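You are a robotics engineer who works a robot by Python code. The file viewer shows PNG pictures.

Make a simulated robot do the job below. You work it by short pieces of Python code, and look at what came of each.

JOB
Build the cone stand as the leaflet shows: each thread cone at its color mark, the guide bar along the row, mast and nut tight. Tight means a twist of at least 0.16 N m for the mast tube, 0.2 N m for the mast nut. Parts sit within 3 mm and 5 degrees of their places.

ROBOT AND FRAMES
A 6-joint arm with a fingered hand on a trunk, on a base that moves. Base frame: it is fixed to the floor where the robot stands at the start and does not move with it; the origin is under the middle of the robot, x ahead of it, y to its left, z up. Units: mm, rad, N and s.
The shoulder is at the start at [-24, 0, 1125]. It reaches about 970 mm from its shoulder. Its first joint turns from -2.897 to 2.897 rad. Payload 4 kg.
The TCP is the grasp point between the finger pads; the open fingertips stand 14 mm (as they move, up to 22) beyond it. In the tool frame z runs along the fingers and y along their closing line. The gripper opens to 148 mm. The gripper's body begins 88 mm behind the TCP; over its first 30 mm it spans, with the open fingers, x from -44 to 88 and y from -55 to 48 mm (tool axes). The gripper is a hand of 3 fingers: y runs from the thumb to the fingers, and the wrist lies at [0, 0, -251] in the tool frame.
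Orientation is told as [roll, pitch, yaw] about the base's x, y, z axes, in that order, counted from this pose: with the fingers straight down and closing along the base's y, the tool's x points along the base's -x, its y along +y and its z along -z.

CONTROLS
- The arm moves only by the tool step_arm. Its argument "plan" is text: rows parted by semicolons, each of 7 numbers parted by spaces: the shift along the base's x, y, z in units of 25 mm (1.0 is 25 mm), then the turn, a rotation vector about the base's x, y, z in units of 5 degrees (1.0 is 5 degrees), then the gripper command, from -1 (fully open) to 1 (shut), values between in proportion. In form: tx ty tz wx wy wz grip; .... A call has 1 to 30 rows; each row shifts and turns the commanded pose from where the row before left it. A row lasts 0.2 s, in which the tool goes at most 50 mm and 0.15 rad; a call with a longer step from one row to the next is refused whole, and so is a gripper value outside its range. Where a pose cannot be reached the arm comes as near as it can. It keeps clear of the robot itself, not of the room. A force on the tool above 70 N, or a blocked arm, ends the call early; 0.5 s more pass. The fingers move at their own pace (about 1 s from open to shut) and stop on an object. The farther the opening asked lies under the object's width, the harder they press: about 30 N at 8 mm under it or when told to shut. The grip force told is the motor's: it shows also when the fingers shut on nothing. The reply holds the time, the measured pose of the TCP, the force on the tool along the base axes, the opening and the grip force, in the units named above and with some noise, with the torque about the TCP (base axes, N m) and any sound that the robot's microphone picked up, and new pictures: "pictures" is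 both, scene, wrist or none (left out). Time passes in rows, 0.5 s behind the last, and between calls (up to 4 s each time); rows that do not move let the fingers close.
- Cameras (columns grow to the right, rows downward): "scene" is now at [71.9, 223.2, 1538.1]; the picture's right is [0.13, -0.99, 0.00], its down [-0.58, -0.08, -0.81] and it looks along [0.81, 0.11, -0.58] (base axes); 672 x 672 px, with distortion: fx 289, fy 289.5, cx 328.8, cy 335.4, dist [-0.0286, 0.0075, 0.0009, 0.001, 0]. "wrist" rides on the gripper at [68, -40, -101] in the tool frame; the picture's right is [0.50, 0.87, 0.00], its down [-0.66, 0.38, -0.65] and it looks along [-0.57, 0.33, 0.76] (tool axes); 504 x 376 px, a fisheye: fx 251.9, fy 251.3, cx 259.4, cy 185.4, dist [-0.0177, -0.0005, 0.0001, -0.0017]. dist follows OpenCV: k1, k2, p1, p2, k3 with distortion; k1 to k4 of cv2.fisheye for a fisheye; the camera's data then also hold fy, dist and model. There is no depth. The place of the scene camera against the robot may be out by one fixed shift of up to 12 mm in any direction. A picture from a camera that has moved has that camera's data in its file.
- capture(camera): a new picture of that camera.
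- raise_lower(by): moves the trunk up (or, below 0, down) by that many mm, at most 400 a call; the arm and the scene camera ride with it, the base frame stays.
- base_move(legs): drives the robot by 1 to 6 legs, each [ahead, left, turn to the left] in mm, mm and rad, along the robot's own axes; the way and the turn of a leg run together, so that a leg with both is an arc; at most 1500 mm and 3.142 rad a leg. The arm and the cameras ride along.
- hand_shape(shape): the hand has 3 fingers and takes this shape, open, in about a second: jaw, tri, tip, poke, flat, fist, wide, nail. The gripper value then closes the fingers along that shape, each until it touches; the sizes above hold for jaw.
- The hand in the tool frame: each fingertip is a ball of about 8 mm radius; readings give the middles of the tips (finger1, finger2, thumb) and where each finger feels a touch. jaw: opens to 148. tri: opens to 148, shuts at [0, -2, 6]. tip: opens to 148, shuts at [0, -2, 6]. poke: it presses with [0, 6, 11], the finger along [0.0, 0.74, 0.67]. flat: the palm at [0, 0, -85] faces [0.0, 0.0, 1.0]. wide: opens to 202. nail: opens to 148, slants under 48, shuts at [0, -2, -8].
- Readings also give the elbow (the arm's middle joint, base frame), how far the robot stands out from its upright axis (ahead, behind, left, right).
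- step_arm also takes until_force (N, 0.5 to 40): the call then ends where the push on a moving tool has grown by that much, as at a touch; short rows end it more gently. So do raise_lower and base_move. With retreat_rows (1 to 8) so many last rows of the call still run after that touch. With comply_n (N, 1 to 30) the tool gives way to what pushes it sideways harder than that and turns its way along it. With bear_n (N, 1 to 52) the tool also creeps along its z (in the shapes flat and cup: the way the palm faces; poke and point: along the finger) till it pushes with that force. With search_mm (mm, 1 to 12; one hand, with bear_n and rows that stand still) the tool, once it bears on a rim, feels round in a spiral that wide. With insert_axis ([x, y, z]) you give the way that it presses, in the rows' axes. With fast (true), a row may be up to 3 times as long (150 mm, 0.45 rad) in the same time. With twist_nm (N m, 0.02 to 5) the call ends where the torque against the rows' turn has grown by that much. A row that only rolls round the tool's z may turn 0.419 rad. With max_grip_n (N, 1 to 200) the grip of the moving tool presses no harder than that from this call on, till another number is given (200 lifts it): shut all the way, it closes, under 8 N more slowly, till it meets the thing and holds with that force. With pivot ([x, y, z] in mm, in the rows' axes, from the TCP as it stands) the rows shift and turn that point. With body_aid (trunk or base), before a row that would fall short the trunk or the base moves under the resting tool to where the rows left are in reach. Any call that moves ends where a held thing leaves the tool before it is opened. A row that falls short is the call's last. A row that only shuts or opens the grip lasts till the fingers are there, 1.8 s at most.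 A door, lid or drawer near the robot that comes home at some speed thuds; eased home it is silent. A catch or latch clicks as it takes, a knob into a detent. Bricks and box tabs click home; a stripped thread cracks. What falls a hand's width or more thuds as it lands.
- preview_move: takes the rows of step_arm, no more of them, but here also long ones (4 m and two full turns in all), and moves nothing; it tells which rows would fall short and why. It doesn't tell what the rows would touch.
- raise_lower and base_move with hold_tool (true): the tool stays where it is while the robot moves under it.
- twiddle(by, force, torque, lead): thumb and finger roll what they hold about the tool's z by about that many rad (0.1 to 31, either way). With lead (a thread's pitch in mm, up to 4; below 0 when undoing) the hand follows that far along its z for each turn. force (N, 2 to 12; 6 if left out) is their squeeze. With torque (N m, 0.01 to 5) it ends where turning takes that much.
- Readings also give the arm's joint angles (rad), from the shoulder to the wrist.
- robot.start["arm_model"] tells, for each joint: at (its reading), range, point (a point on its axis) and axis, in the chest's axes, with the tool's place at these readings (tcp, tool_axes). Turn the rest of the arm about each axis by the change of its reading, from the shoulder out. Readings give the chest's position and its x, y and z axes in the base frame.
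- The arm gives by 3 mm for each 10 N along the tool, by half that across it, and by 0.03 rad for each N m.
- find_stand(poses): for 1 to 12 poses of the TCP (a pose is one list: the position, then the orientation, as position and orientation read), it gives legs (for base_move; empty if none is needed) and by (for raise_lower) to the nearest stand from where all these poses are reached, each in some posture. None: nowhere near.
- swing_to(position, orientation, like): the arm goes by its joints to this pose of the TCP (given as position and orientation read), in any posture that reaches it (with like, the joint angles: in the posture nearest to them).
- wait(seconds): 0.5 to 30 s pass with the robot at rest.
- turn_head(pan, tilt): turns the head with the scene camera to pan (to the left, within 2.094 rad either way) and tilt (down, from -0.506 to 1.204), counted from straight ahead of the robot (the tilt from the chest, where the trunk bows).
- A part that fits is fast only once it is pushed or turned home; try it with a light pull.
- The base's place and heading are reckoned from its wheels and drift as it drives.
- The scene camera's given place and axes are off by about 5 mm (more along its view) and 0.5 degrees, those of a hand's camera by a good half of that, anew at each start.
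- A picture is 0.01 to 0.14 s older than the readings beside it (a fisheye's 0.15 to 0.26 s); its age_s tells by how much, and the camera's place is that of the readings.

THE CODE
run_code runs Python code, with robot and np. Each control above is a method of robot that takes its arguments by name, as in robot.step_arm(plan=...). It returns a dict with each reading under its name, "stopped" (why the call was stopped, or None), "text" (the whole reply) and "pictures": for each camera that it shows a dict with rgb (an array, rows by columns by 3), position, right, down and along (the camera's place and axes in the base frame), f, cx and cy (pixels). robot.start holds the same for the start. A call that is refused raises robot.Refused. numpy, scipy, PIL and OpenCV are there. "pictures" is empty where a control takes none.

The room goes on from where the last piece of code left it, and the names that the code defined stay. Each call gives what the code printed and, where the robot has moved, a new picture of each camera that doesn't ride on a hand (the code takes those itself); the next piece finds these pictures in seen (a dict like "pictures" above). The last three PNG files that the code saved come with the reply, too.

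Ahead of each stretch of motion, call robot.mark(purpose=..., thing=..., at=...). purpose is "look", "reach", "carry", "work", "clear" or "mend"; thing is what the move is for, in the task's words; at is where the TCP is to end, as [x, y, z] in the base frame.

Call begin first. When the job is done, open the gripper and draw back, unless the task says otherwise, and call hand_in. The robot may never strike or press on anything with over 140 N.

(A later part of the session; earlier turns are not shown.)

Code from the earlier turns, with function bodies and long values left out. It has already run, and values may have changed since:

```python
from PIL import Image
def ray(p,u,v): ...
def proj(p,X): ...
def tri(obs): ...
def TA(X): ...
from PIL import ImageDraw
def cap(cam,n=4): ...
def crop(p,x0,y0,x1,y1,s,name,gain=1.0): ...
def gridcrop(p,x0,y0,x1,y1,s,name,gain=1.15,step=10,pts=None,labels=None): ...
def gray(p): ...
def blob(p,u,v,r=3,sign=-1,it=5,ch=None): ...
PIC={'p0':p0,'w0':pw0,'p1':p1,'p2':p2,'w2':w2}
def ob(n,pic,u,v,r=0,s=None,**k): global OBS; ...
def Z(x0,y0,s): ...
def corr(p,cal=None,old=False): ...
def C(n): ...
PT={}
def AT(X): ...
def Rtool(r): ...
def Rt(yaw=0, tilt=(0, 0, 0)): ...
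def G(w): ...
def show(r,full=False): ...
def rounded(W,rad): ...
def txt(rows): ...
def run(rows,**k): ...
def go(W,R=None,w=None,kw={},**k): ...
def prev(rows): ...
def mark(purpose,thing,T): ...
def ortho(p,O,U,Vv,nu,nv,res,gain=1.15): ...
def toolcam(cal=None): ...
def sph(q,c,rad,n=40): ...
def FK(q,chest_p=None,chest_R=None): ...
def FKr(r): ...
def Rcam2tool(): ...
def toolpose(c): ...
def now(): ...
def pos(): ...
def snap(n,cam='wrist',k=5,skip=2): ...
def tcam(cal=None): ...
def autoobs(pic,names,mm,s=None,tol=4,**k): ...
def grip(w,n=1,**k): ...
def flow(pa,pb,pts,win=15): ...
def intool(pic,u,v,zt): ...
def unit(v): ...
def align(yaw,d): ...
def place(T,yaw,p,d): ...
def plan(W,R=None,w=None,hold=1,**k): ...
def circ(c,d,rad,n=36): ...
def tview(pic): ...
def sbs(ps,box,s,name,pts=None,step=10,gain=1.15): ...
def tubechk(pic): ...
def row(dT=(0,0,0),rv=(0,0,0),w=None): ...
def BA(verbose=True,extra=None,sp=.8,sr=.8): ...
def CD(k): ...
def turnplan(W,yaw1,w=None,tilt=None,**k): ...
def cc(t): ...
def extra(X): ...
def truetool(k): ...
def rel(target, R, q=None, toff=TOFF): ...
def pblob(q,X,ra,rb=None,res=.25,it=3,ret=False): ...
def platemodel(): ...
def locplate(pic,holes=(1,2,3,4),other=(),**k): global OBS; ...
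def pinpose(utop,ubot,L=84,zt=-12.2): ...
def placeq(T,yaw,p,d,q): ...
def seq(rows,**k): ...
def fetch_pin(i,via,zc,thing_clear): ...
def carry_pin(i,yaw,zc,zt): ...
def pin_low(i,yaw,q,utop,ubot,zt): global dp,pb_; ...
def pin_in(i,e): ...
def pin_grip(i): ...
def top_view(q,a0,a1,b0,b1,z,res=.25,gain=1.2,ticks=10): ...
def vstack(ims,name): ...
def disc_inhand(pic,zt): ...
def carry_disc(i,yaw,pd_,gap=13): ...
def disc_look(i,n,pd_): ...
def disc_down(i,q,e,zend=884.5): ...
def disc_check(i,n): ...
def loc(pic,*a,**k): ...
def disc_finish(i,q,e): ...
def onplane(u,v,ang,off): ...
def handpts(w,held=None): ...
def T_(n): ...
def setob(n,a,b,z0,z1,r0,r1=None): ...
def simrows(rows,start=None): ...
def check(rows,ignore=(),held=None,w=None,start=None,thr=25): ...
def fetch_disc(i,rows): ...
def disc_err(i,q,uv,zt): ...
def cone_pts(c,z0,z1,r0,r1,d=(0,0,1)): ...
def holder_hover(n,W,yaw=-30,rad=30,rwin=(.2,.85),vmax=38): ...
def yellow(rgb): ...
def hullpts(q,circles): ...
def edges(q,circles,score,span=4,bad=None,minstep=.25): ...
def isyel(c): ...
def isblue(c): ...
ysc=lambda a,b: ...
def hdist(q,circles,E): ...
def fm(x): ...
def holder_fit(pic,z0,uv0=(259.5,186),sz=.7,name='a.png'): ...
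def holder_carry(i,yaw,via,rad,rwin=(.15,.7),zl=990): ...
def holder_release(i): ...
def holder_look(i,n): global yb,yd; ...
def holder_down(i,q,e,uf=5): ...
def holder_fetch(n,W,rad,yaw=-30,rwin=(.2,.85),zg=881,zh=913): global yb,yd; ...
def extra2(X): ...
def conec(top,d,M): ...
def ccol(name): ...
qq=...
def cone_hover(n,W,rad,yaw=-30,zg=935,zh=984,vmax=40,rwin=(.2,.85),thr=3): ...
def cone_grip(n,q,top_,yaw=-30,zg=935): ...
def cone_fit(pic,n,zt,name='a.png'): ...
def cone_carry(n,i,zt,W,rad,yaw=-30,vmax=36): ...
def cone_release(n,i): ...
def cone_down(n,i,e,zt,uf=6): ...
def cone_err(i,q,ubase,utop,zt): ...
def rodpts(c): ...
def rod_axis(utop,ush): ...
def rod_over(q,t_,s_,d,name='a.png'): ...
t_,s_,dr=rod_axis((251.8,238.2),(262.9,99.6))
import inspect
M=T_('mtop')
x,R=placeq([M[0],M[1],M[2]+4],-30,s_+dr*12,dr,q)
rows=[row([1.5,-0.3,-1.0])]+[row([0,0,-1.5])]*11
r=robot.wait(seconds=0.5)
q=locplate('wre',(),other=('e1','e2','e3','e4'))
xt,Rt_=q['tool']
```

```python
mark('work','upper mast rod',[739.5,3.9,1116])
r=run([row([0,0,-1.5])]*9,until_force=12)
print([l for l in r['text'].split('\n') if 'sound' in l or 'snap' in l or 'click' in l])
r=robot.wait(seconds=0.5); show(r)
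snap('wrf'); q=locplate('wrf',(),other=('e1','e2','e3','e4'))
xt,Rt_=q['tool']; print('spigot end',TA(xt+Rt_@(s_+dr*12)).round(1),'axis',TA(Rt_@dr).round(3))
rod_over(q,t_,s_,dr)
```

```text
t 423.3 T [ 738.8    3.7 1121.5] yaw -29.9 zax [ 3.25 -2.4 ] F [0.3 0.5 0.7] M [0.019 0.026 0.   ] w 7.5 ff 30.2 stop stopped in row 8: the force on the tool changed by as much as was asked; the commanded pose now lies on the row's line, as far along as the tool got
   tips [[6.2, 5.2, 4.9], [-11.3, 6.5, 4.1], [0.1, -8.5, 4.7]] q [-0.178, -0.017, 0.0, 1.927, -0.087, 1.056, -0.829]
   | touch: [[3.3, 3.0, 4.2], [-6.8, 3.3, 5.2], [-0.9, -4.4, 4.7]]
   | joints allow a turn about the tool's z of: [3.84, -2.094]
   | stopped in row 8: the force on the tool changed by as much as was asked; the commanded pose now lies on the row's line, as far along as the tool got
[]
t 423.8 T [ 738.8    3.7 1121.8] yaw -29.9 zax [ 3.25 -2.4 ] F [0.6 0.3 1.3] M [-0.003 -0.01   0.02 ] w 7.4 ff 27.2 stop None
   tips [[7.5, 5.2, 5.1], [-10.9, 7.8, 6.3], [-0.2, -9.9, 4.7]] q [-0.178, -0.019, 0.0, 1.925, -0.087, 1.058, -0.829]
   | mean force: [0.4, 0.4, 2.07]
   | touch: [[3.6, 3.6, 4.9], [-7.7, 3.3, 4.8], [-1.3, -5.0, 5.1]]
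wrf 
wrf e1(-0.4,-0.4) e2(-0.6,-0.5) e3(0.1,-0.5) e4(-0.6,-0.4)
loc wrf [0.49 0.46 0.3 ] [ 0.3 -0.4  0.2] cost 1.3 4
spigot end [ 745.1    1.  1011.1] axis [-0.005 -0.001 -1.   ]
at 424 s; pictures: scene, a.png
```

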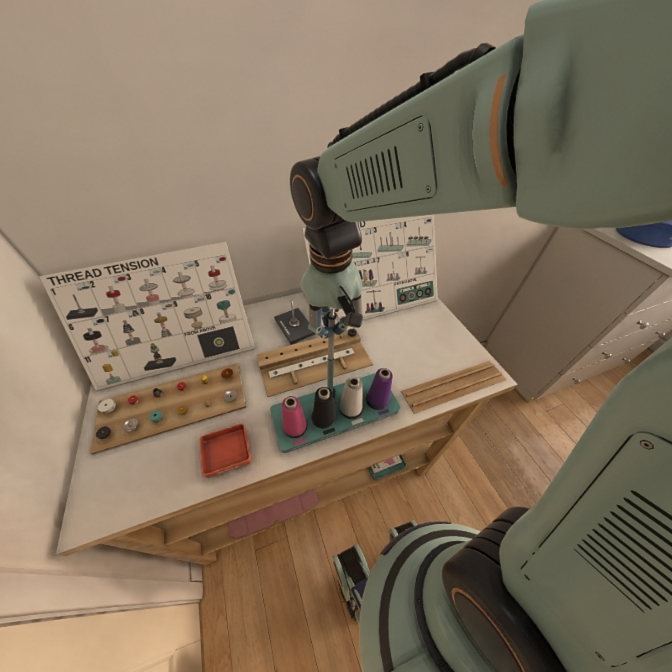

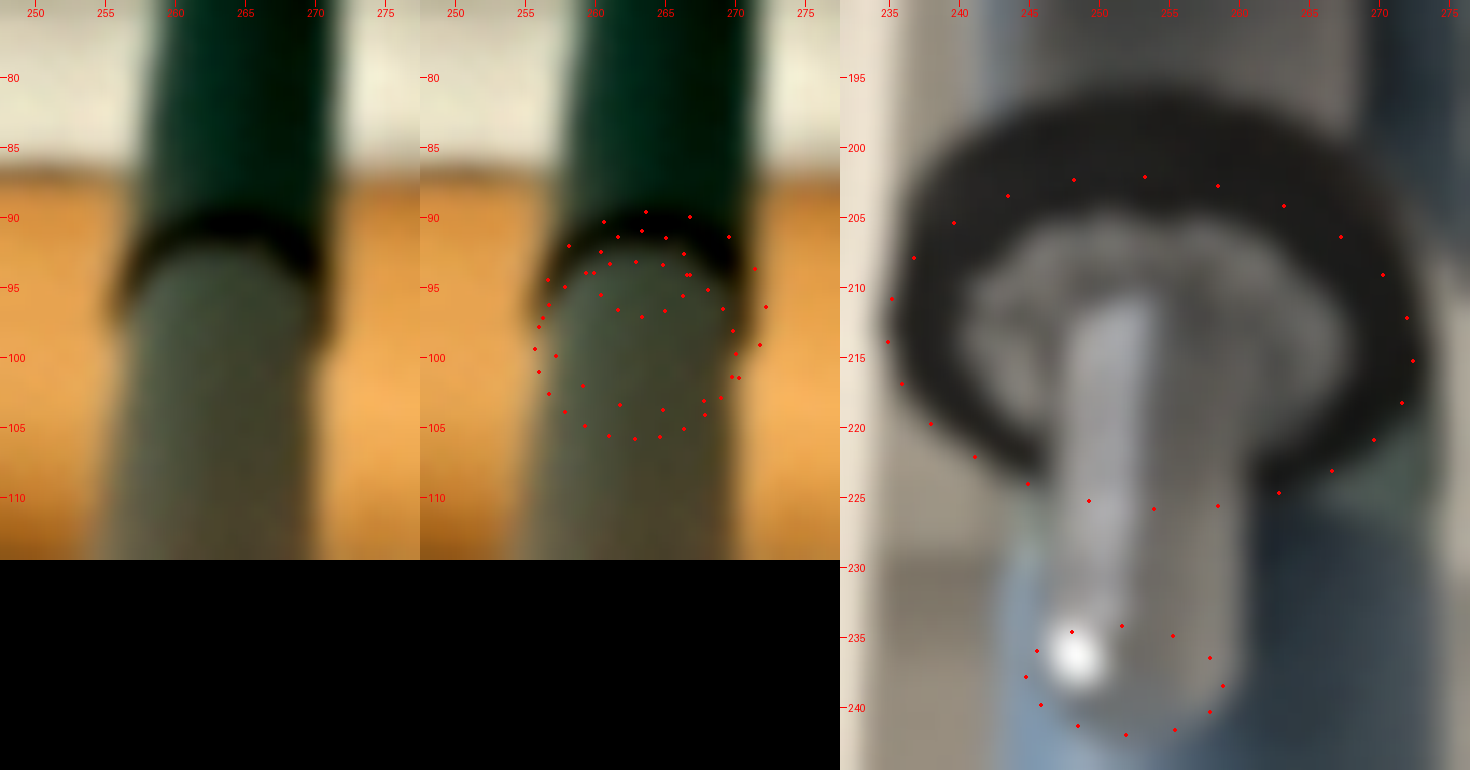

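```python
p=snap('srf','scene',k=12,skip=0); qs=C('srf')
u,v=proj(qs,PT['mtop'])[0]; print(u,v, np.linalg.norm(qs['position']-PT['mtop']), TA(qs['position']))
sbs([qs,qs],[(int(u)-20,int(v)-50,int(u)+20,int(v)+25)]*2,11,'a.png',([],[PT['mtop']]),5,1.3)
print(r['text'])
```

```text
329.8403093495281 357.76321776450516 611.2070839694212 [ 398.70966784  131.61185696 1505.86738403]
clock: 423.8
position: [702.7, 228.2, 1121.8]
orientation: [-0.008, -0.07, -0.213]
force: [0.5, 0.5, 1.3]
mean force: [0.4, 0.4, 2.07]
wrist_torque: [0.0, -0.01, 0.02]
grip_width: 7.4
finger_force: 27.2
shape: tip
fingertips: [[7.5, 5.2, 5.1], [-10.9, 7.8, 6.3], [-0.2, -9.9, 4.7]]
touch: [[3.6, 3.6, 4.9], [-7.7, 3.3, 4.8], [-1.3, -5.0, 5.1]]
joint angles: [-0.178, -0.019, 0.0, 1.925, -0.087, 1.058, -0.829]
elbow: [403.6, 79.1, 1493.5]
trunk travel left (down, up): [-275.0, 42.0]
robot x, y, heading: [349.0, 57.4, 0.306]
stands out: [443.0, 278.0, 355.0, 260.0]
chest position: [298.7, 39.5, 1129.6]
chest axes: [[0.9435, 0.3038, -0.1321], [-0.3065, 0.9519, 0.0], [0.1257, 0.0405, 0.9912]]
head pan, tilt: [-0.351, 0.848]
at 424 s; pictures: a.png
```

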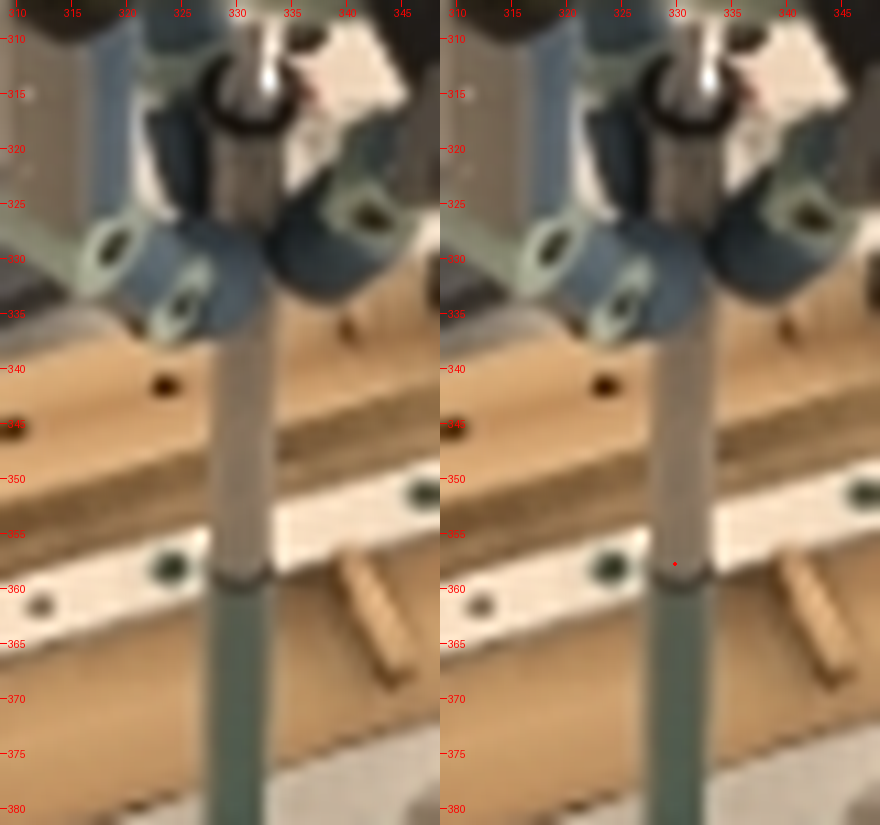

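```python
r=run([row([0,0,-1.5])]*10,until_force=22)
print(r['text'])
r=robot.wait(seconds=0.5); show(r)
snap('wrg'); q=locplate('wrg',(),other=('e1','e2','e3','e4'))
xt,Rt_=q['tool']; print('spigot end',TA(xt+Rt_@(s_+dr*12)).round(1),'axis',TA(Rt_@dr).round(3))
rod_over(q,t_,s_,dr)
p=snap('srg','scene',k=12,skip=0); qs2=C('srg')
sbs([qs,qs2],[(int(u)-20,int(v)-50,int(u)+20,int(v)+25)]*2,11,'b.png',([],[]),5,1.3)
```

```text
t 426.7 T [ 740.2    2.6 1115.9] yaw -30.0 zax [ 3.85 -2.49] F [-0.1  0.3  4.3] M [-0.028 -0.022  0.03 ] w 8.4 ff 30.0 stop stopped in row 10: the force on the tool changed by as much as was asked; the commanded pose now lies on the row's line, as far along as the tool got
   tips [[7.3, 4.4, 4.8], [-10.9, 7.8, 6.3], [0.5, -8.8, 3.9]] q [-0.18, -0.017, 0.0, 1.939, -0.093, 1.033, -0.822]
   | touch: [[2.9, 2.4, 3.6], [-7.1, 4.0, 4.6], [-1.8, -4.6, 4.1]]
   | joints allow a turn about the tool's z of: [3.84, -2.094]
   | heard: snap
   | stopped in row 10: the force on the tool changed by as much as was asked; the commanded pose now lies on the row's line, as far along as the tool got
clock: 426.7
position: [704.3, 227.6, 1115.9]
orientation: [-0.004, -0.08, -0.214]
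force: [-0.2, 0.2, 4.3]
wrist_torque: [-0.02, -0.03, 0.03]
grip_width: 8.4
finger_force: 30.0
shape: tip
fingertips: [[7.3, 4.4, 4.8], [-10.9, 7.8, 6.3], [0.5, -8.8, 3.9]]
touch: [[2.9, 2.4, 3.6], [-7.1, 4.0, 4.6], [-1.8, -4.6, 4.1]]
joint angles: [-0.18, -0.017, 0.0, 1.939, -0.093, 1.033, -0.822]
elbow: [403.6, 79.1, 1493.5]
joints allow a turn about the tool's z of: [3.84, -2.094]
trunk travel left (down, up): [-275.0, 42.0]
robot x, y, heading: [349.0, 57.4, 0.306]
stands out: [444.0, 278.0, 355.0, 260.0]
chest position: [298.6, 39.4, 1129.5]
chest axes: [[0.9435, 0.3038, -0.1321], [-0.3065, 0.9519, 0.0], [0.1257, 0.0405, 0.9912]]
head pan, tilt: [-0.351, 0.848]
heard: snap
stopped in row 10: the force on the tool changed by as much as was asked; the commanded pose now lies on the row's line, as far along as the tool got
t 427.2 T [ 738.9    3.9 1116.9] yaw -30.0 zax [ 3.31 -2.51] F [0.3 0.1 3.4] M [-0.022 -0.035 -0.01 ] w 8.4 ff 29.7 stop None
   tips [[7.3, 4.4, 4.8], [-10.8, 6.7, 5.4], [0.5, -8.8, 3.9]] q [-0.18, -0.016, 0.0, 1.937, -0.087, 1.04, -0.826]
   | mean force: [0.16, 0.1, 3.94]
   | touch: [[2.6, 2.2, 3.9], [-8.1, 3.5, 4.3], [-0.8, -5.0, 4.0]]
wrg 
wrg e1(-0.6,-0.9) e2(-0.5,-1.0) e3(0.1,-1.1) e4(-0.3,-1.0)
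loc wrg [0.88 0.43 0.84] [ 0.3 -0.8  0.2] cost 1.7 4
spigot end [ 746.7    1.1 1006.9] axis [-0.002  0.001 -1.   ]
at 427 s; pictures: scene, a.png, b.png
```

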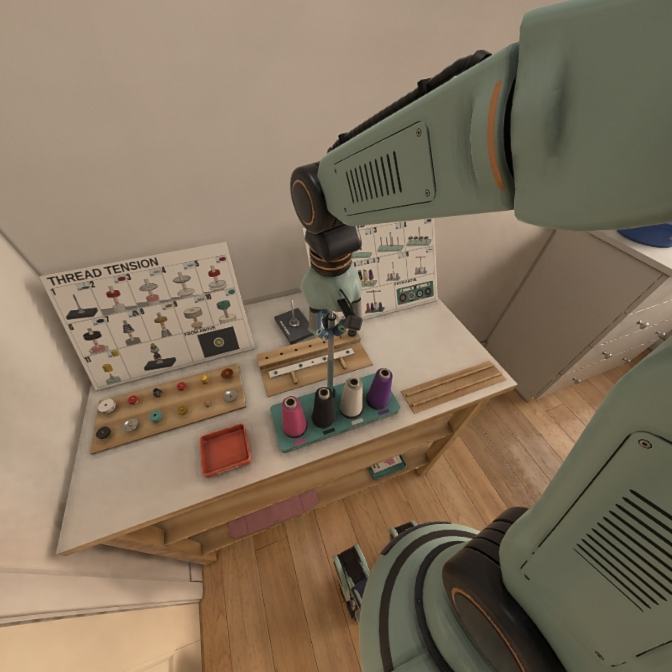

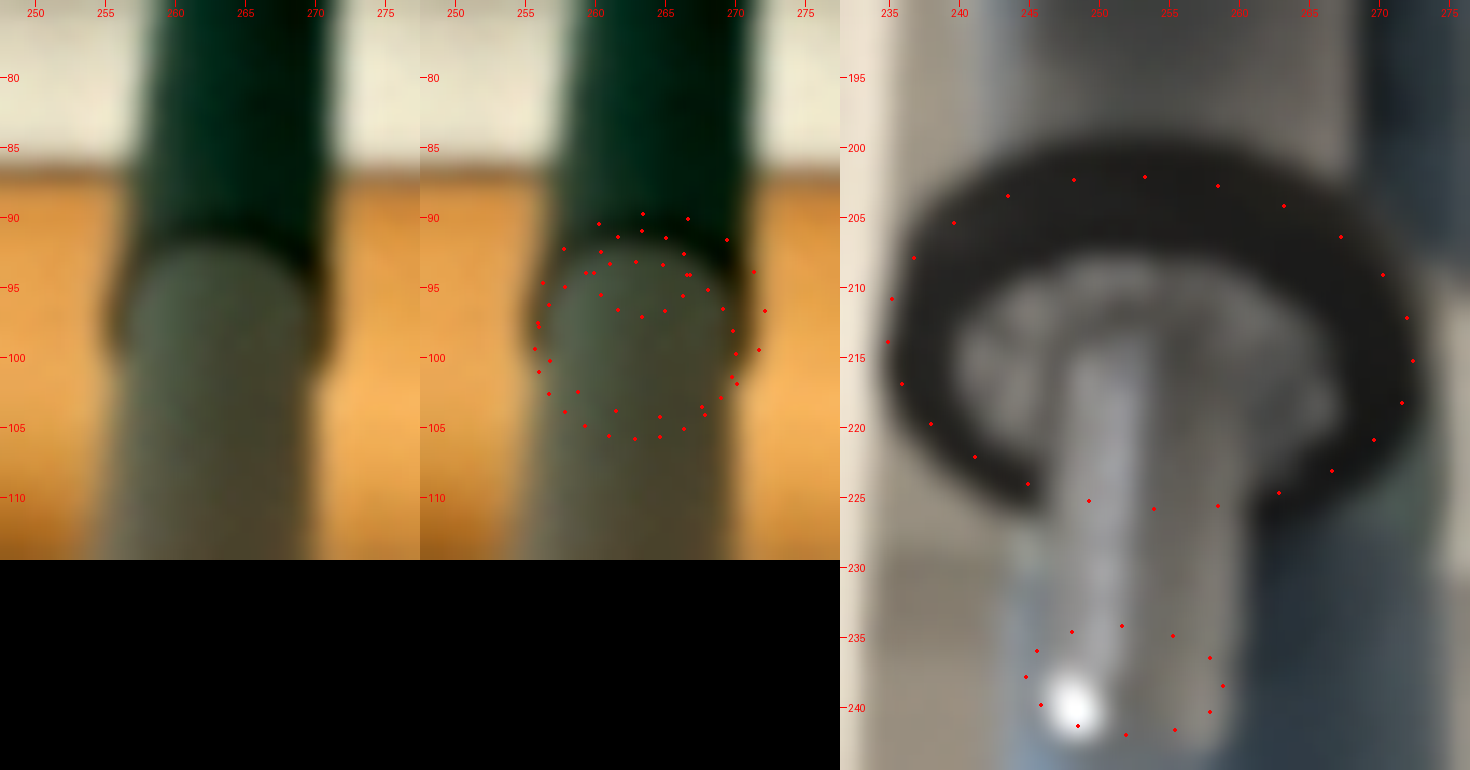

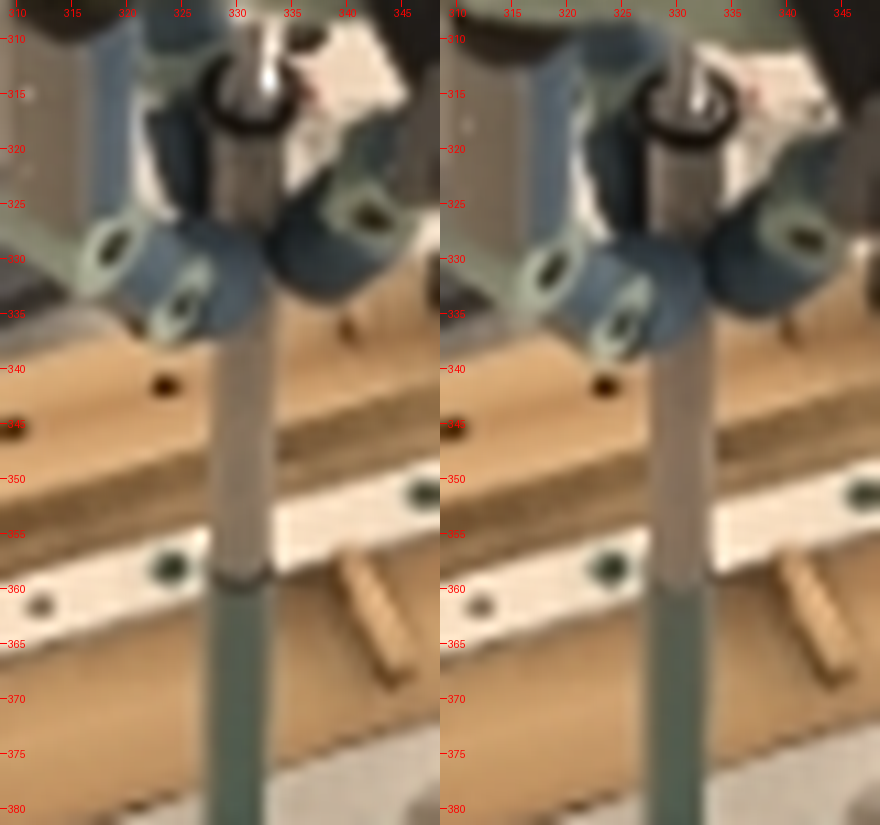

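```python
import os
Vd=-unit(np.array([0.59,0,1.])); 
def leaf(n,res=.4):
    q=C(n); O=AT([975+0.59*(1100-846),-20,1100]); return Image.fromarray(ortho(q,O,AT([0,-1,0]),AT(Vd),int(380/res),int(300/res),res,1.15))
cen=AT([975+0.59*100,-190,946])
sc=[]
for n in PIC:
    if n[0]!='w': continue
    q=C(n); d=cen-q['position']; L=np.linalg.norm(d); ang=np.degrees(np.arccos(d@q['along']/L))
    if ang<48: sc.append((round(L),n,round(ang),TA(q['position']).round()))
for s in sorted(sc,key=lambda t:t[0])[:14]: print(s)
```

```text
(207, 'wy4b', 39, array([ 832., -218.,  985.]))
(215, 'wy4a', 31, array([ 832., -216., 1016.]))
(243, 'w5', 37, array([ 843., -131., 1084.]))
(243, 'w5b', 37, array([ 843., -131., 1084.]))
(244, 'w4', 37, array([ 843., -131., 1086.]))
(281, 'wrb', 37, array([ 831.,  -39., 1070.]))
(290, 'w3', 31, array([ 847., -133., 1160.]))
(306, 'wblacka', 22, array([ 762., -212., 1086.]))
(310, 'wg4', 38, array([ 843.,   40., 1030.]))
(310, 'wra', 29, array([ 835.,  -41., 1131.]))
(334, 'wpurplea', 31, array([ 755., -310., 1085.]))
(336, 'wpinka', 41, array([ 811., -399., 1087.]))
(344, 'wg3', 41, array([ 845.,   84., 1032.]))
(359, 'wy1a', 39, array([ 687., -249., 1016.]))
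at 427 s; pictures: none, as the robot has not moved
```

```python
leaf('wy4a').save('a.png'); leaf('w5').save('b.png'); leaf('wblacka').save('c.png')
```

```text
at 427 s; pictures: a.png, b.png, c.png
```

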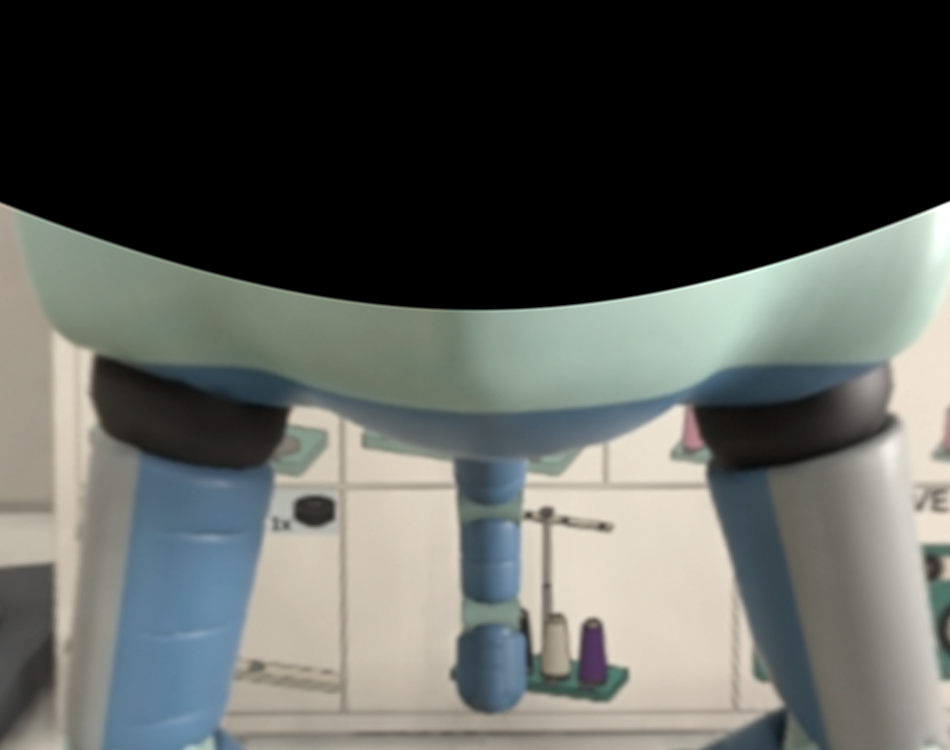

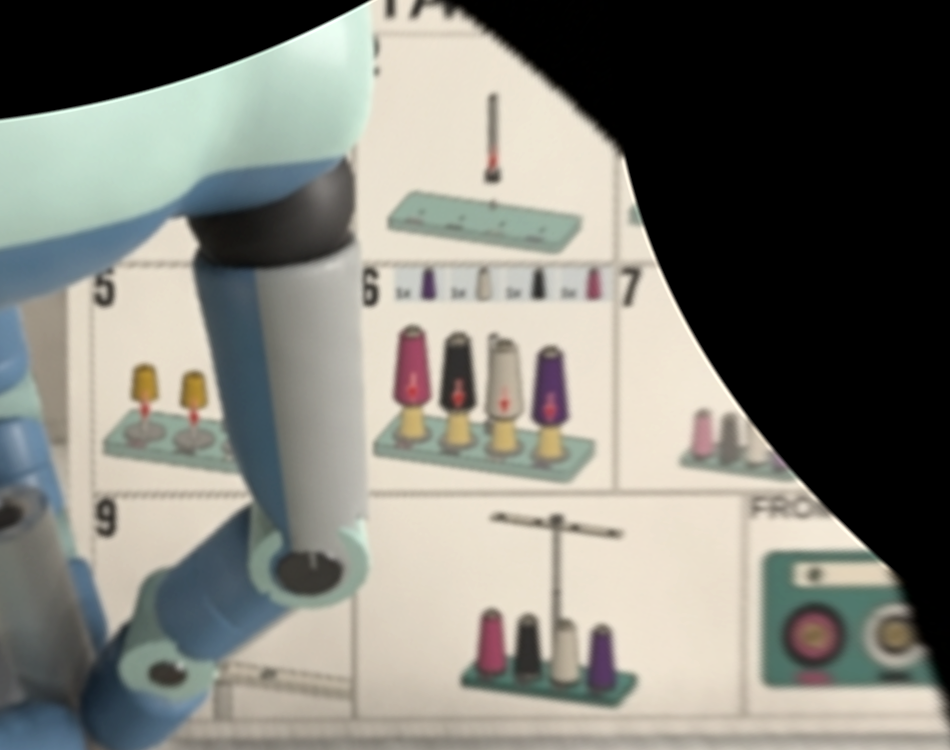

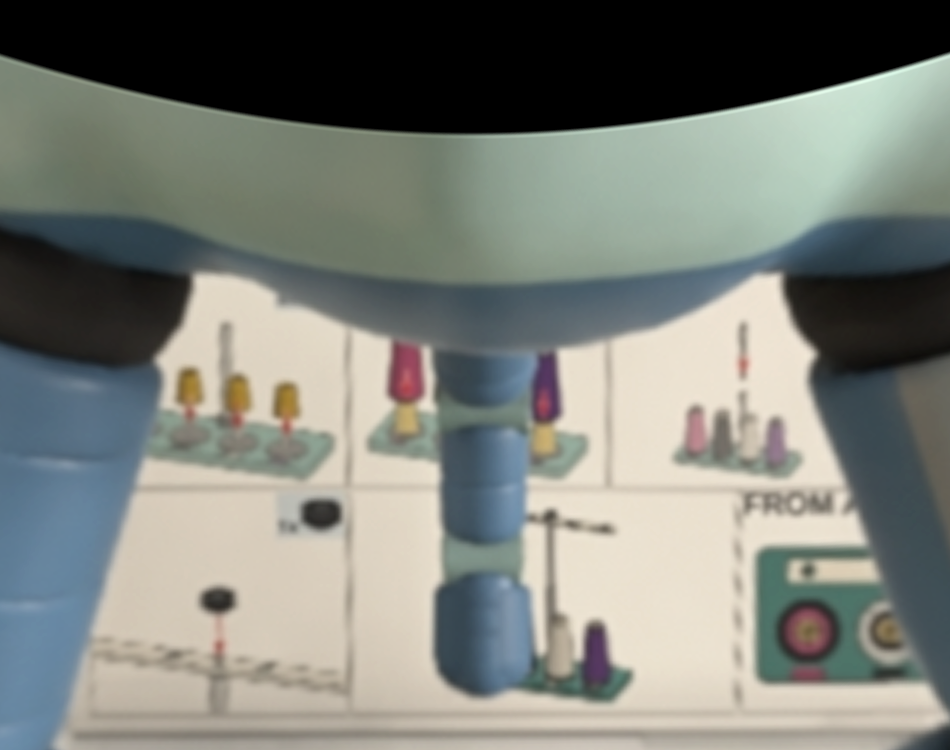

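```python
for n in PIC:
    if n[0]!='w': continue
    q=C(n); d=PT['bar']-q['position']; L=np.linalg.norm(d); ang=np.degrees(np.arccos(d@q['along']/L))
    if L<260 and ang<60: print(n,round(L),round(ang),TA(q['position']).round())
ims=[top_view(C(n),800,935,-150,160,858.6,res=.22) for n in ('wg4','wrb')]
vstack(ims).save('a.png') if 'name' not in inspect.signature(vstack).parameters else vstack(ims,'a.png')
```

```text
w9 231 50 [ 815.   36. 1083.]
w10 224 50 [ 820.   24. 1078.]
w11 223 51 [ 820.  -16. 1076.]
w13 233 34 [ 844.  166. 1031.]
w18 208 30 [ 841.  126. 1030.]
wg3 189 29 [ 845.   84. 1032.]
wg4 175 31 [ 843.   40. 1030.]
wrb 219 35 [ 831.  -39. 1070.]
at 427 s; pictures: a.png
```

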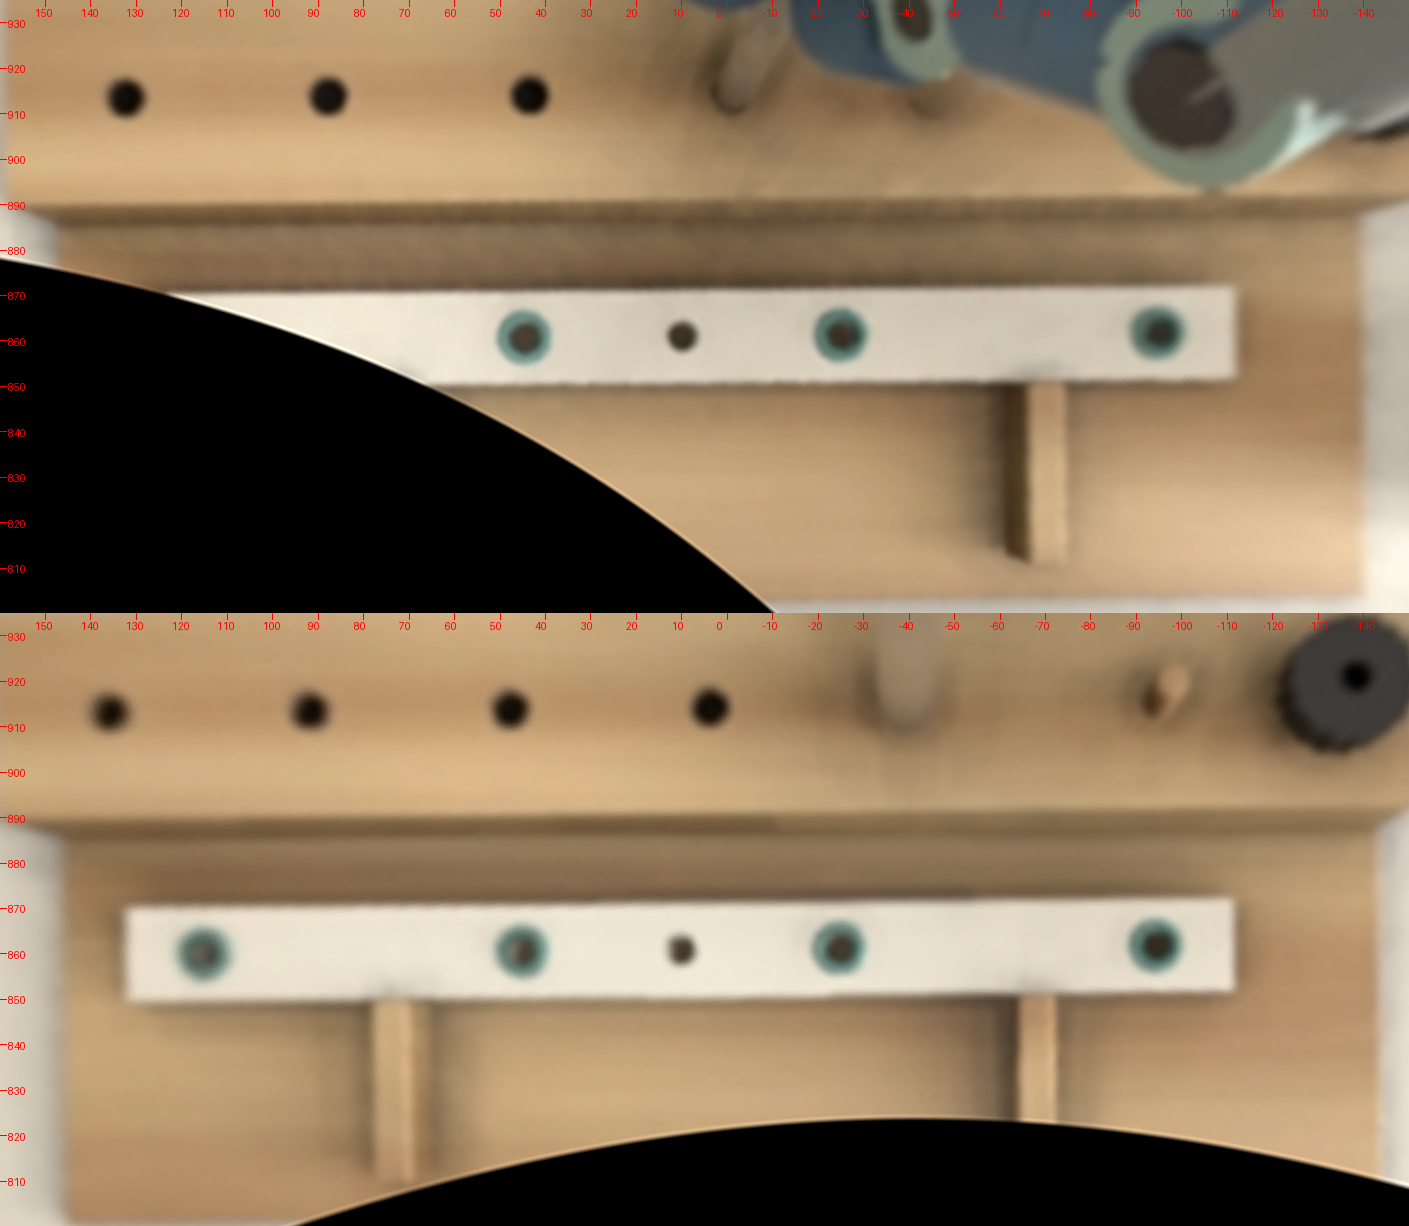

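```python
L_=[]
for n in PIC:
    if n[0]!='w': continue
    q=C(n); d=PT['bar']-q['position']; L=np.linalg.norm(d); ang=np.degrees(np.arccos(d@q['along']/L)); el=np.degrees(np.arcsin(-d[2]/L))
    if L<360 and ang<55: L_.append((round(el),n,round(L),round(ang),TA(q['position']).round()))
for s in sorted(L_,key=lambda t:t[0]): print(s)
```

```text
(22, 'wy1c', 326, 45, array([ 653., -207.,  982.]))
(25, 'wd1d', 302, 24, array([623., 144., 988.]))
(25, 'wd1e', 302, 24, array([623., 144., 988.]))
(25, 'wd4e', 304, 31, array([ 612., -103.,  989.]))
(27, 'wd2e', 282, 22, array([613.,  36., 989.]))
(27, 'wy1a', 350, 48, array([ 687., -249., 1016.]))
(27, 'wy1b', 350, 48, array([ 687., -249., 1016.]))
(28, 'wyd4', 310, 28, array([ 614., -106., 1005.]))
(29, 'wd3e', 270, 32, array([ 656., -109.,  988.]))
(29, 'wy1d', 305, 25, array([ 612.,  104., 1006.]))
(29, 'wy1e', 304, 25, array([ 613.,  104., 1006.]))
(31, 'wyd2', 290, 19, array([ 614.,   35., 1008.]))
(32, 'w17', 321, 17, array([ 623.,  139., 1030.]))
(32, 'wyd3', 278, 31, array([ 656., -102., 1007.]))
(34, 'w15', 332, 15, array([ 622.,  143., 1046.]))
(34, 'w16', 328, 16, array([ 621.,  140., 1039.]))
(36, 'wp2b', 313, 17, array([ 608.,   11., 1041.]))
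(36, 'wp3b', 313, 21, array([ 610.,   -7., 1044.]))
(36, 'wp4b', 316, 35, array([ 622.,  -72., 1046.]))
(36, 'wd1c', 340, 13, array([ 623.,  146., 1059.]))
(36, 'wpurpled', 341, 22, array([ 612., -106., 1061.]))
(37, 'w14', 348, 11, array([ 621.,  147., 1070.]))
(37, 'wd4c', 337, 22, array([ 615., -102., 1060.]))
(37, 'wpinkd', 335, 19, array([ 612.,  108., 1059.]))
(38, 'wd2c', 320, 12, array([ 612.,   37., 1057.]))
(39, 'wp2a', 315, 18, array([ 616.,   10., 1055.]))
(39, 'wp4a', 318, 35, array([ 626.,  -64., 1059.]))
(39, 'wblackd', 325, 11, array([ 611.,   39., 1063.]))
(39, 'wwhited', 324, 12, array([ 613.,  -31., 1062.]))
(40, 'wp3a', 313, 22, array([ 621.,    1., 1058.]))
(40, 'wd3c', 308, 25, array([ 657., -105., 1058.]))
(40, 'wy1h', 347, 17, array([ 614.,  107., 1081.]))
(40, 'wy4h', 350, 20, array([ 617., -103., 1081.]))
(42, 'wy2h', 335, 9, array([ 613.,   39., 1081.]))
(43, 'wblacka', 333, 45, array([ 762., -212., 1086.]))
(44, 'wy3h', 323, 24, array([ 657., -104., 1081.]))
(48, 'w8', 301, 11, array([ 670.,  -48., 1083.]))
(48, 'w13', 233, 34, array([ 844.,  166., 1031.]))
(50, 'w7', 308, 11, array([ 671.,  -48., 1093.]))
(53, 'w12', 265, 33, array([ 843.,  170., 1070.]))
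(55, 'w6', 345, 12, array([ 671.,  -43., 1140.]))
(56, 'w18', 208, 30, array([ 841.,  126., 1030.]))
(58, 'w4', 269, 32, array([ 843., -131., 1086.]))
(58, 'w5', 267, 32, array([ 843., -131., 1084.]))
(58, 'w5b', 267, 32, array([ 843., -131., 1084.]))
(64, 'w3', 334, 32, array([ 847., -133., 1160.]))
(67, 'wg3', 189, 29, array([ 845.,   84., 1032.]))
(75, 'wrb', 219, 35, array([ 831.,  -39., 1070.]))
(77, 'w9', 231, 50, array([ 815.,   36., 1083.]))
(77, 'w11', 223, 51, array([ 820.,  -16., 1076.]))
(78, 'wra', 279, 36, array([ 835.,  -41., 1131.]))
(79, 'w10', 224, 50, array([ 820.,   24., 1078.]))
(79, 'wg4', 175, 31, array([ 843.,   40., 1030.]))
at 427 s; pictures: none, as the robot has not moved
```

```python
def front_view(q,b0,b1,z0,z1,a,res=.22,gain=1.2):
    im=Image.fromarray(ortho(q,AT([a,b1,z1]),AT([0,-1,0]),np.array([0,0,-1.]),int((b1-b0)/res),int((z1-z0)/res),res,gain)); d=ImageDraw.Draw(im)
    for b in range(int(b0//10+1)*10,int(b1),10):
        x=(b1-b)/res; d.line((x,0,x,6),fill=(255,0,0)); d.text((x-10,7),str(b),fill=(255,0,0))
    for z_ in range(int(z0//5+1)*5,int(z1),5):
        y=(z1-z_)/res; d.line((0,y,6,y),fill=(255,0,0)); d.text((8,y-5),str(z_),fill=(255,0,0))
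    return im
vstack([front_view(C(n),-150,160,825,895,851.3) for n in ('wd1d','wd2e','wd3e')],'a.png')
vstack([top_view(C(n),800,935,-150,160,858.6,res=.22) for n in ('w18','w5')],'b.png')
```

```text
at 427 s; pictures: a.png, b.png
```

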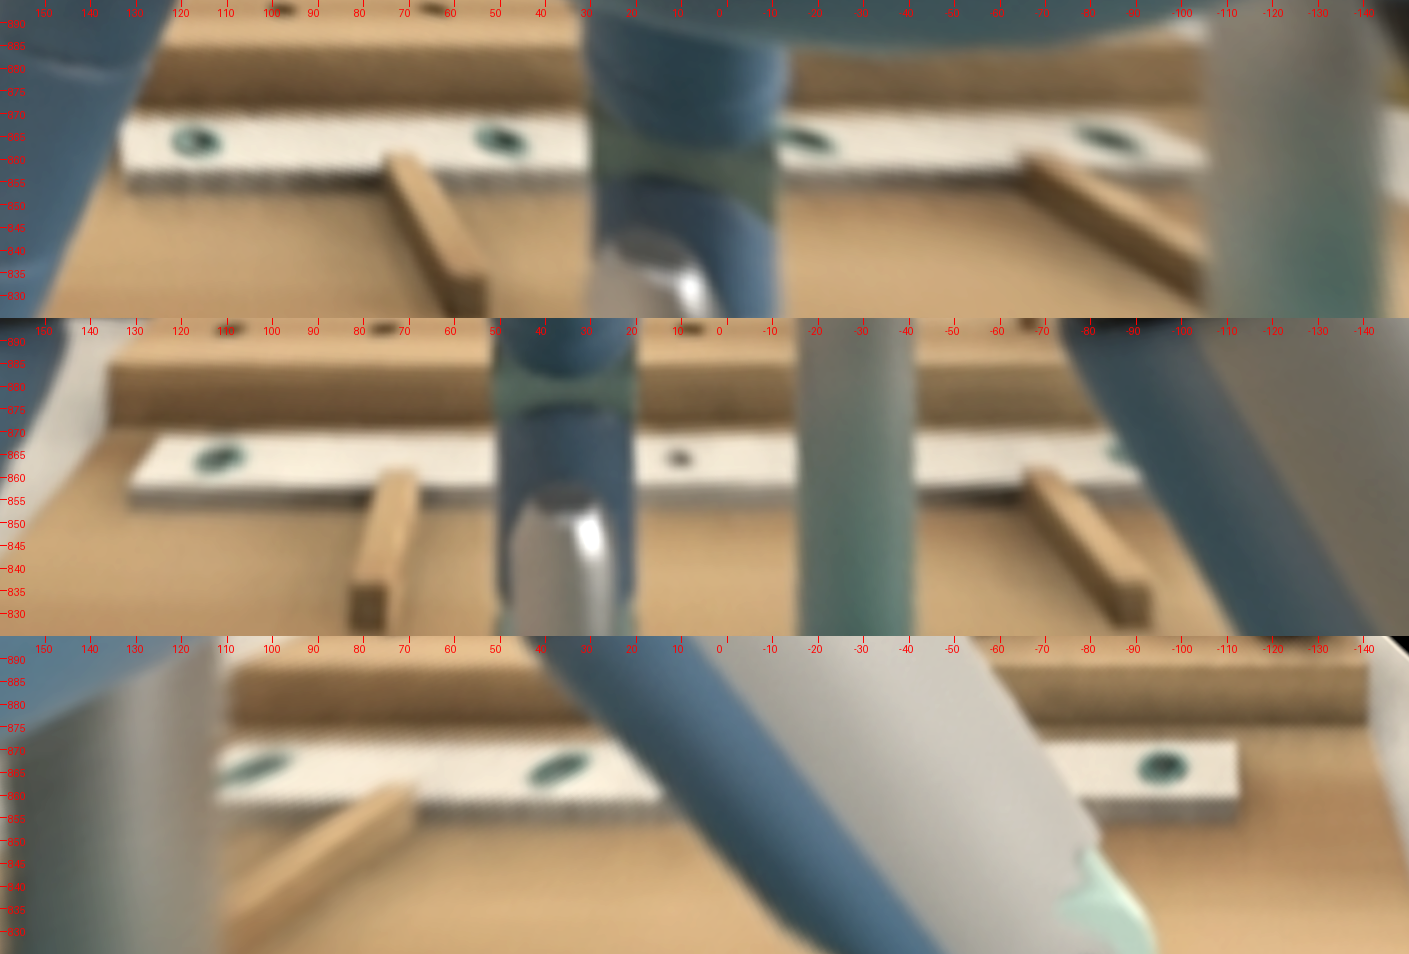

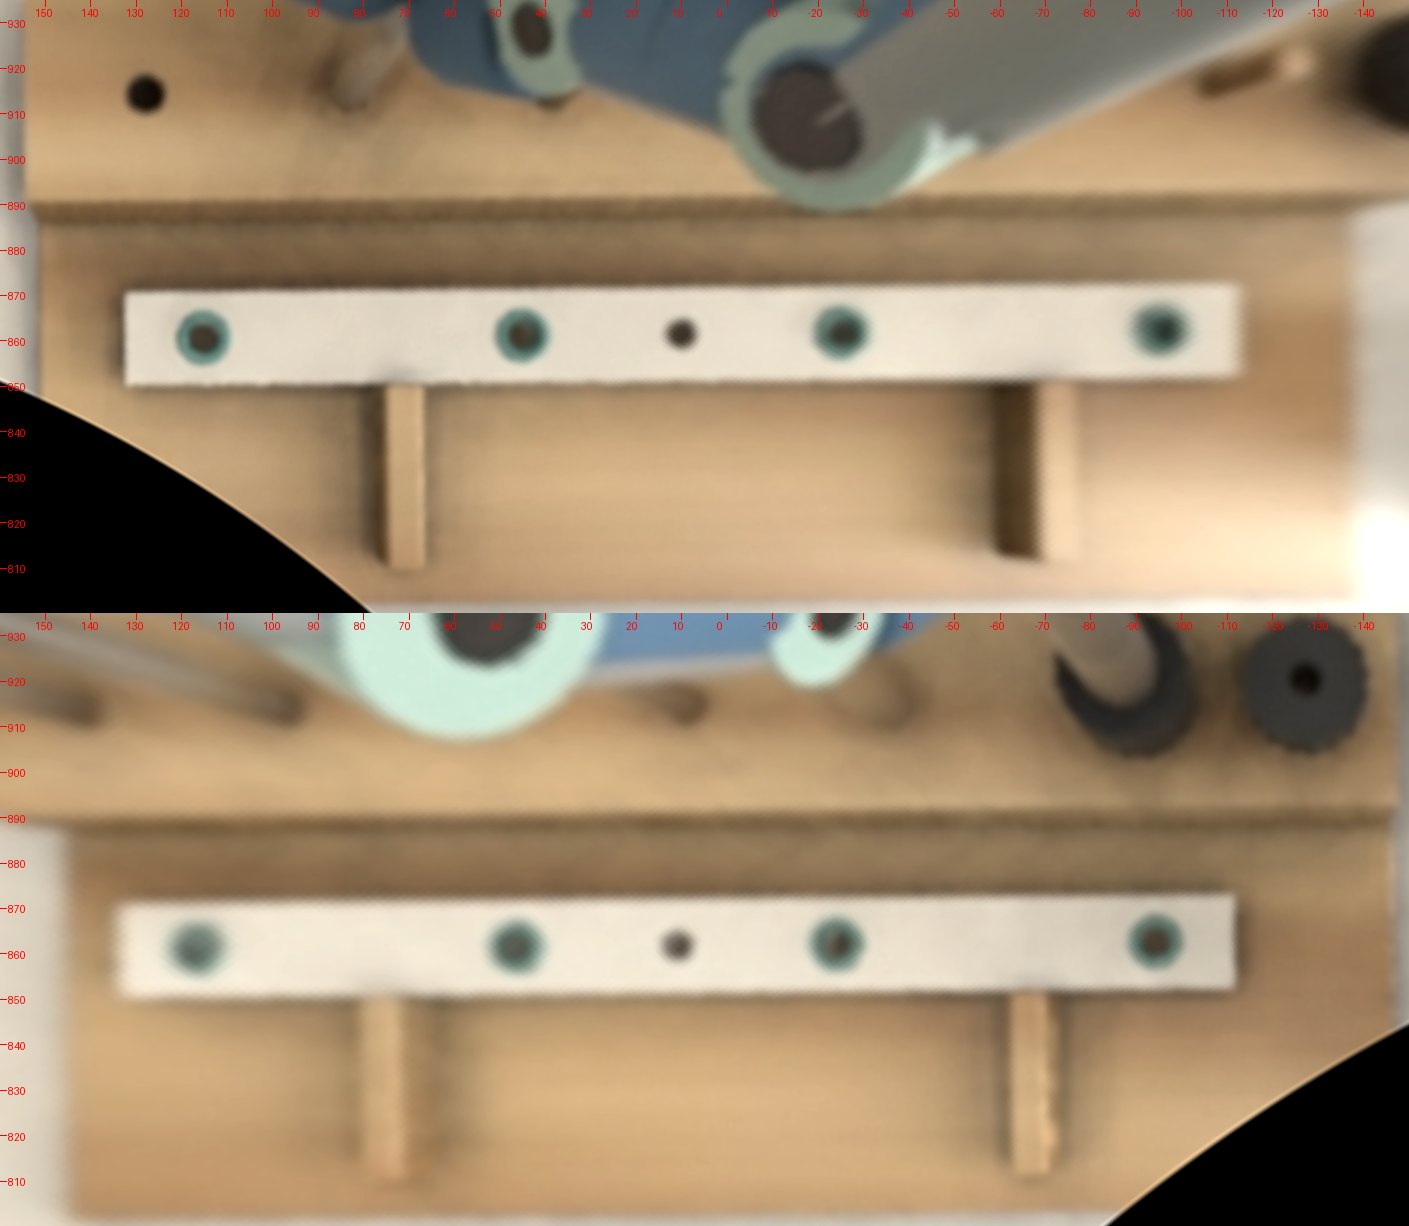

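```python
for n in PIC:
    r_=PIC[n].get('r')
    if r_ and n[0]=='w': print(n,r_['shape'],r_['grip_width'],r_['fingertips'],end=' | ')
print()
print(robot.start['text'][:1500])
for n in ('p0','p1','p2'):
    q_=C(n); u,v=proj(q_,PT['bar'])[0]; print(n,u,v,TA(q_['position']))
qq=[C(n) for n in ('p0','p1','p2')]
sbs(qq,[(int(proj(q_,PT['bar'])[0][0])-55,int(proj(q_,PT['bar'])[0][1])-45,int(proj(q_,PT['bar'])[0][0])+55,int(proj(q_,PT['bar'])[0][1])+45) for q_ in qq],4.5,'a.png',([],[],[]),10,1.2)
```

```text
w0 jaw 147.9 [[70.7, 41.1, 6.4], [-71.4, 41.3, 5.6], [-0.3, -81.7, 5.4]] | Traceback (most recent call last):
  File "code109", line 4, in <module>
    if r_ and n[0]=='w': print(n,r_['shape'],r_['grip_width'],r_['fingertips'],end=' | ')
                                 ~~^^^^^^^^^
KeyError: 'shape'
at 427 s; pictures: none, as the robot has not moved
```

```python
for n in PIC:
    r_=PIC[n].get('r')
    if r_ and n[0]=='w': print(n,r_.get('shape'),r_.get('grip_width'),end=' | ')
print()
print(robot.start['text'][:1500])
for n in ('p0','p1','p2'):
    q_=C(n); u,v=proj(q_,PT['bar'])[0]; print(n,u,v,TA(q_['position']))
qq=[C(n) for n in ('p0','p1','p2')]
sbs(qq,[(int(proj(q_,PT['bar'])[0][0])-55,int(proj(q_,PT['bar'])[0][1])-45,int(proj(q_,PT['bar'])[0][0])+55,int(proj(q_,PT['bar'])[0][1])+45) for q_ in qq],4.5,'a.png',([],[],[]),10,1.2)
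print(sorted(os.listdir('pics'))[:10], len(os.listdir('pics')))
```

```text
w0 jaw 147.9 | w2 None None | w3 tip 55.8 | w5 tip 8.9 | w5b tip 8.9 | w6 tip 8.9 | w7 tip 8.8 | w8 tip 8.6 | w9 tip 15.7 | w10 tip 16.3 | w11 tip 14.0 | w12 tip 29.7 | w13 tip 5.6 | w14 tip 6.6 | w15 tip 6.6 | w16 tip 6.7 | w17 tip 6.9 | w18 tip 5.6 | wp2a tip 5.5 | wp2b tip 5.5 | wg3 tip 4.9 | wp3a tip 4.9 | wp3b tip 4.9 | wg4 tip 3.4 | wp4a tip 4.0 | wp4b tip 4.0 | wd1a tip 71.5 | wd1b tip 50.7 | wd1c tip 50.4 | wd1d tip 49.1 | wd1e tip 69.4 | wd2a tip 70.1 | wd2b tip 51.4 | wd2c tip 50.8 | wd2e tip 67.0 | wd3a tip 70.1 | wd3b tip 47.8 | wd3c tip 47.2 | wd3e tip 67.6 | wd4a tip 68.9 | wd4b tip 49.6 | wd4c tip 49.9 | wd4e tip 70.1 | wy1a tip 52.2 | wy1b tip 52.2 | wy1c tip 27.7 | wy1h tip 27.6 | wy1d tip 27.8 | wy1e tip 28.2 | wy4a tip 47.8 | wy4b tip 26.2 | wy2h tip 25.6 | wyd2 tip 25.5 | wy2a tip 49.8 | wy3h tip 27.6 | wyd3 tip 27.6 | wy3a tip 47.6 | wy4h tip 24.8 | wyd4 tip 25.5 | wpinka tip 62.5 | wpinkh tip 38.6 | wpinkd tip 38.6 | wblacka tip 61.9 | wblackh tip 39.3 | wblackd tip 38.7 | wwhitea tip 63.5 | wwhiteh tip 39.3 | wwhited tip 39.1 | wpurplea tip 62.7 | wpurpleh tip 37.2 | wpurpled tip 37.2 | wra tip 38.4 | wrb tip 7.8 | wrc tip 7.7 | wrd tip 7.0 | wre tip 7.4 | wrf tip 7.4 | wrg tip 8.4 | 
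clock: 0.0
position: [328.0, -107.9, 1170.5]
orientation: [0.0, -0.001, 0.0]
force: [0.6, 0.6, 0.1]
wrist_torque: [-0.02, 0.0, 0.02]
grip_width: 147.9
finger_force: 0.1
shape: jaw
fingertips: [[70.7, 41.1, 6.4], [-71.4, 41.3, 5.6], [-0.3, -81.7, 5.4]]
joint angles: [0.34, -0.147, 0.0, 1.934, 0.047, 1.23, -1.923]
elbow: [11.4, 4.5, 1501.3]
trunk travel left (down, up): [-275.0, 42.0]
robot x, y, heading: [-3.8, 1.2, -0.0]
stands out: [410.0, 278.0, 328.0, 260.0]
chest position: [-53.9, -0.3, 1129.9]
chest axes: [[0.9912, 0.0, -0.1322], [0.0, 1.0, 0.0], [0.1322, 0.0, 0.9912]]
head pan, tilt: [0.131, 0.62]
p0 342.3265156766272 368.06314795221044 [ 132.07102874  191.32505629 1525.8604755 ]
p1 413.6115669398167 455.6935127137254 [ 416.34897154  171.28753881 1525.86389392]
p2 312.09802241777135 361.71839364036686 [ 398.89965822  131.549802   1505.86855594]
['000_scene.json', '000_scene.png', '000_wrist.json', '000_wrist.png', '001_scene.json', '001_scene.png', '002_wrist.json', '002_wrist.png', '004_scene.json', '004_scene.png'] 1852
at 427 s; pictures: a.png
```

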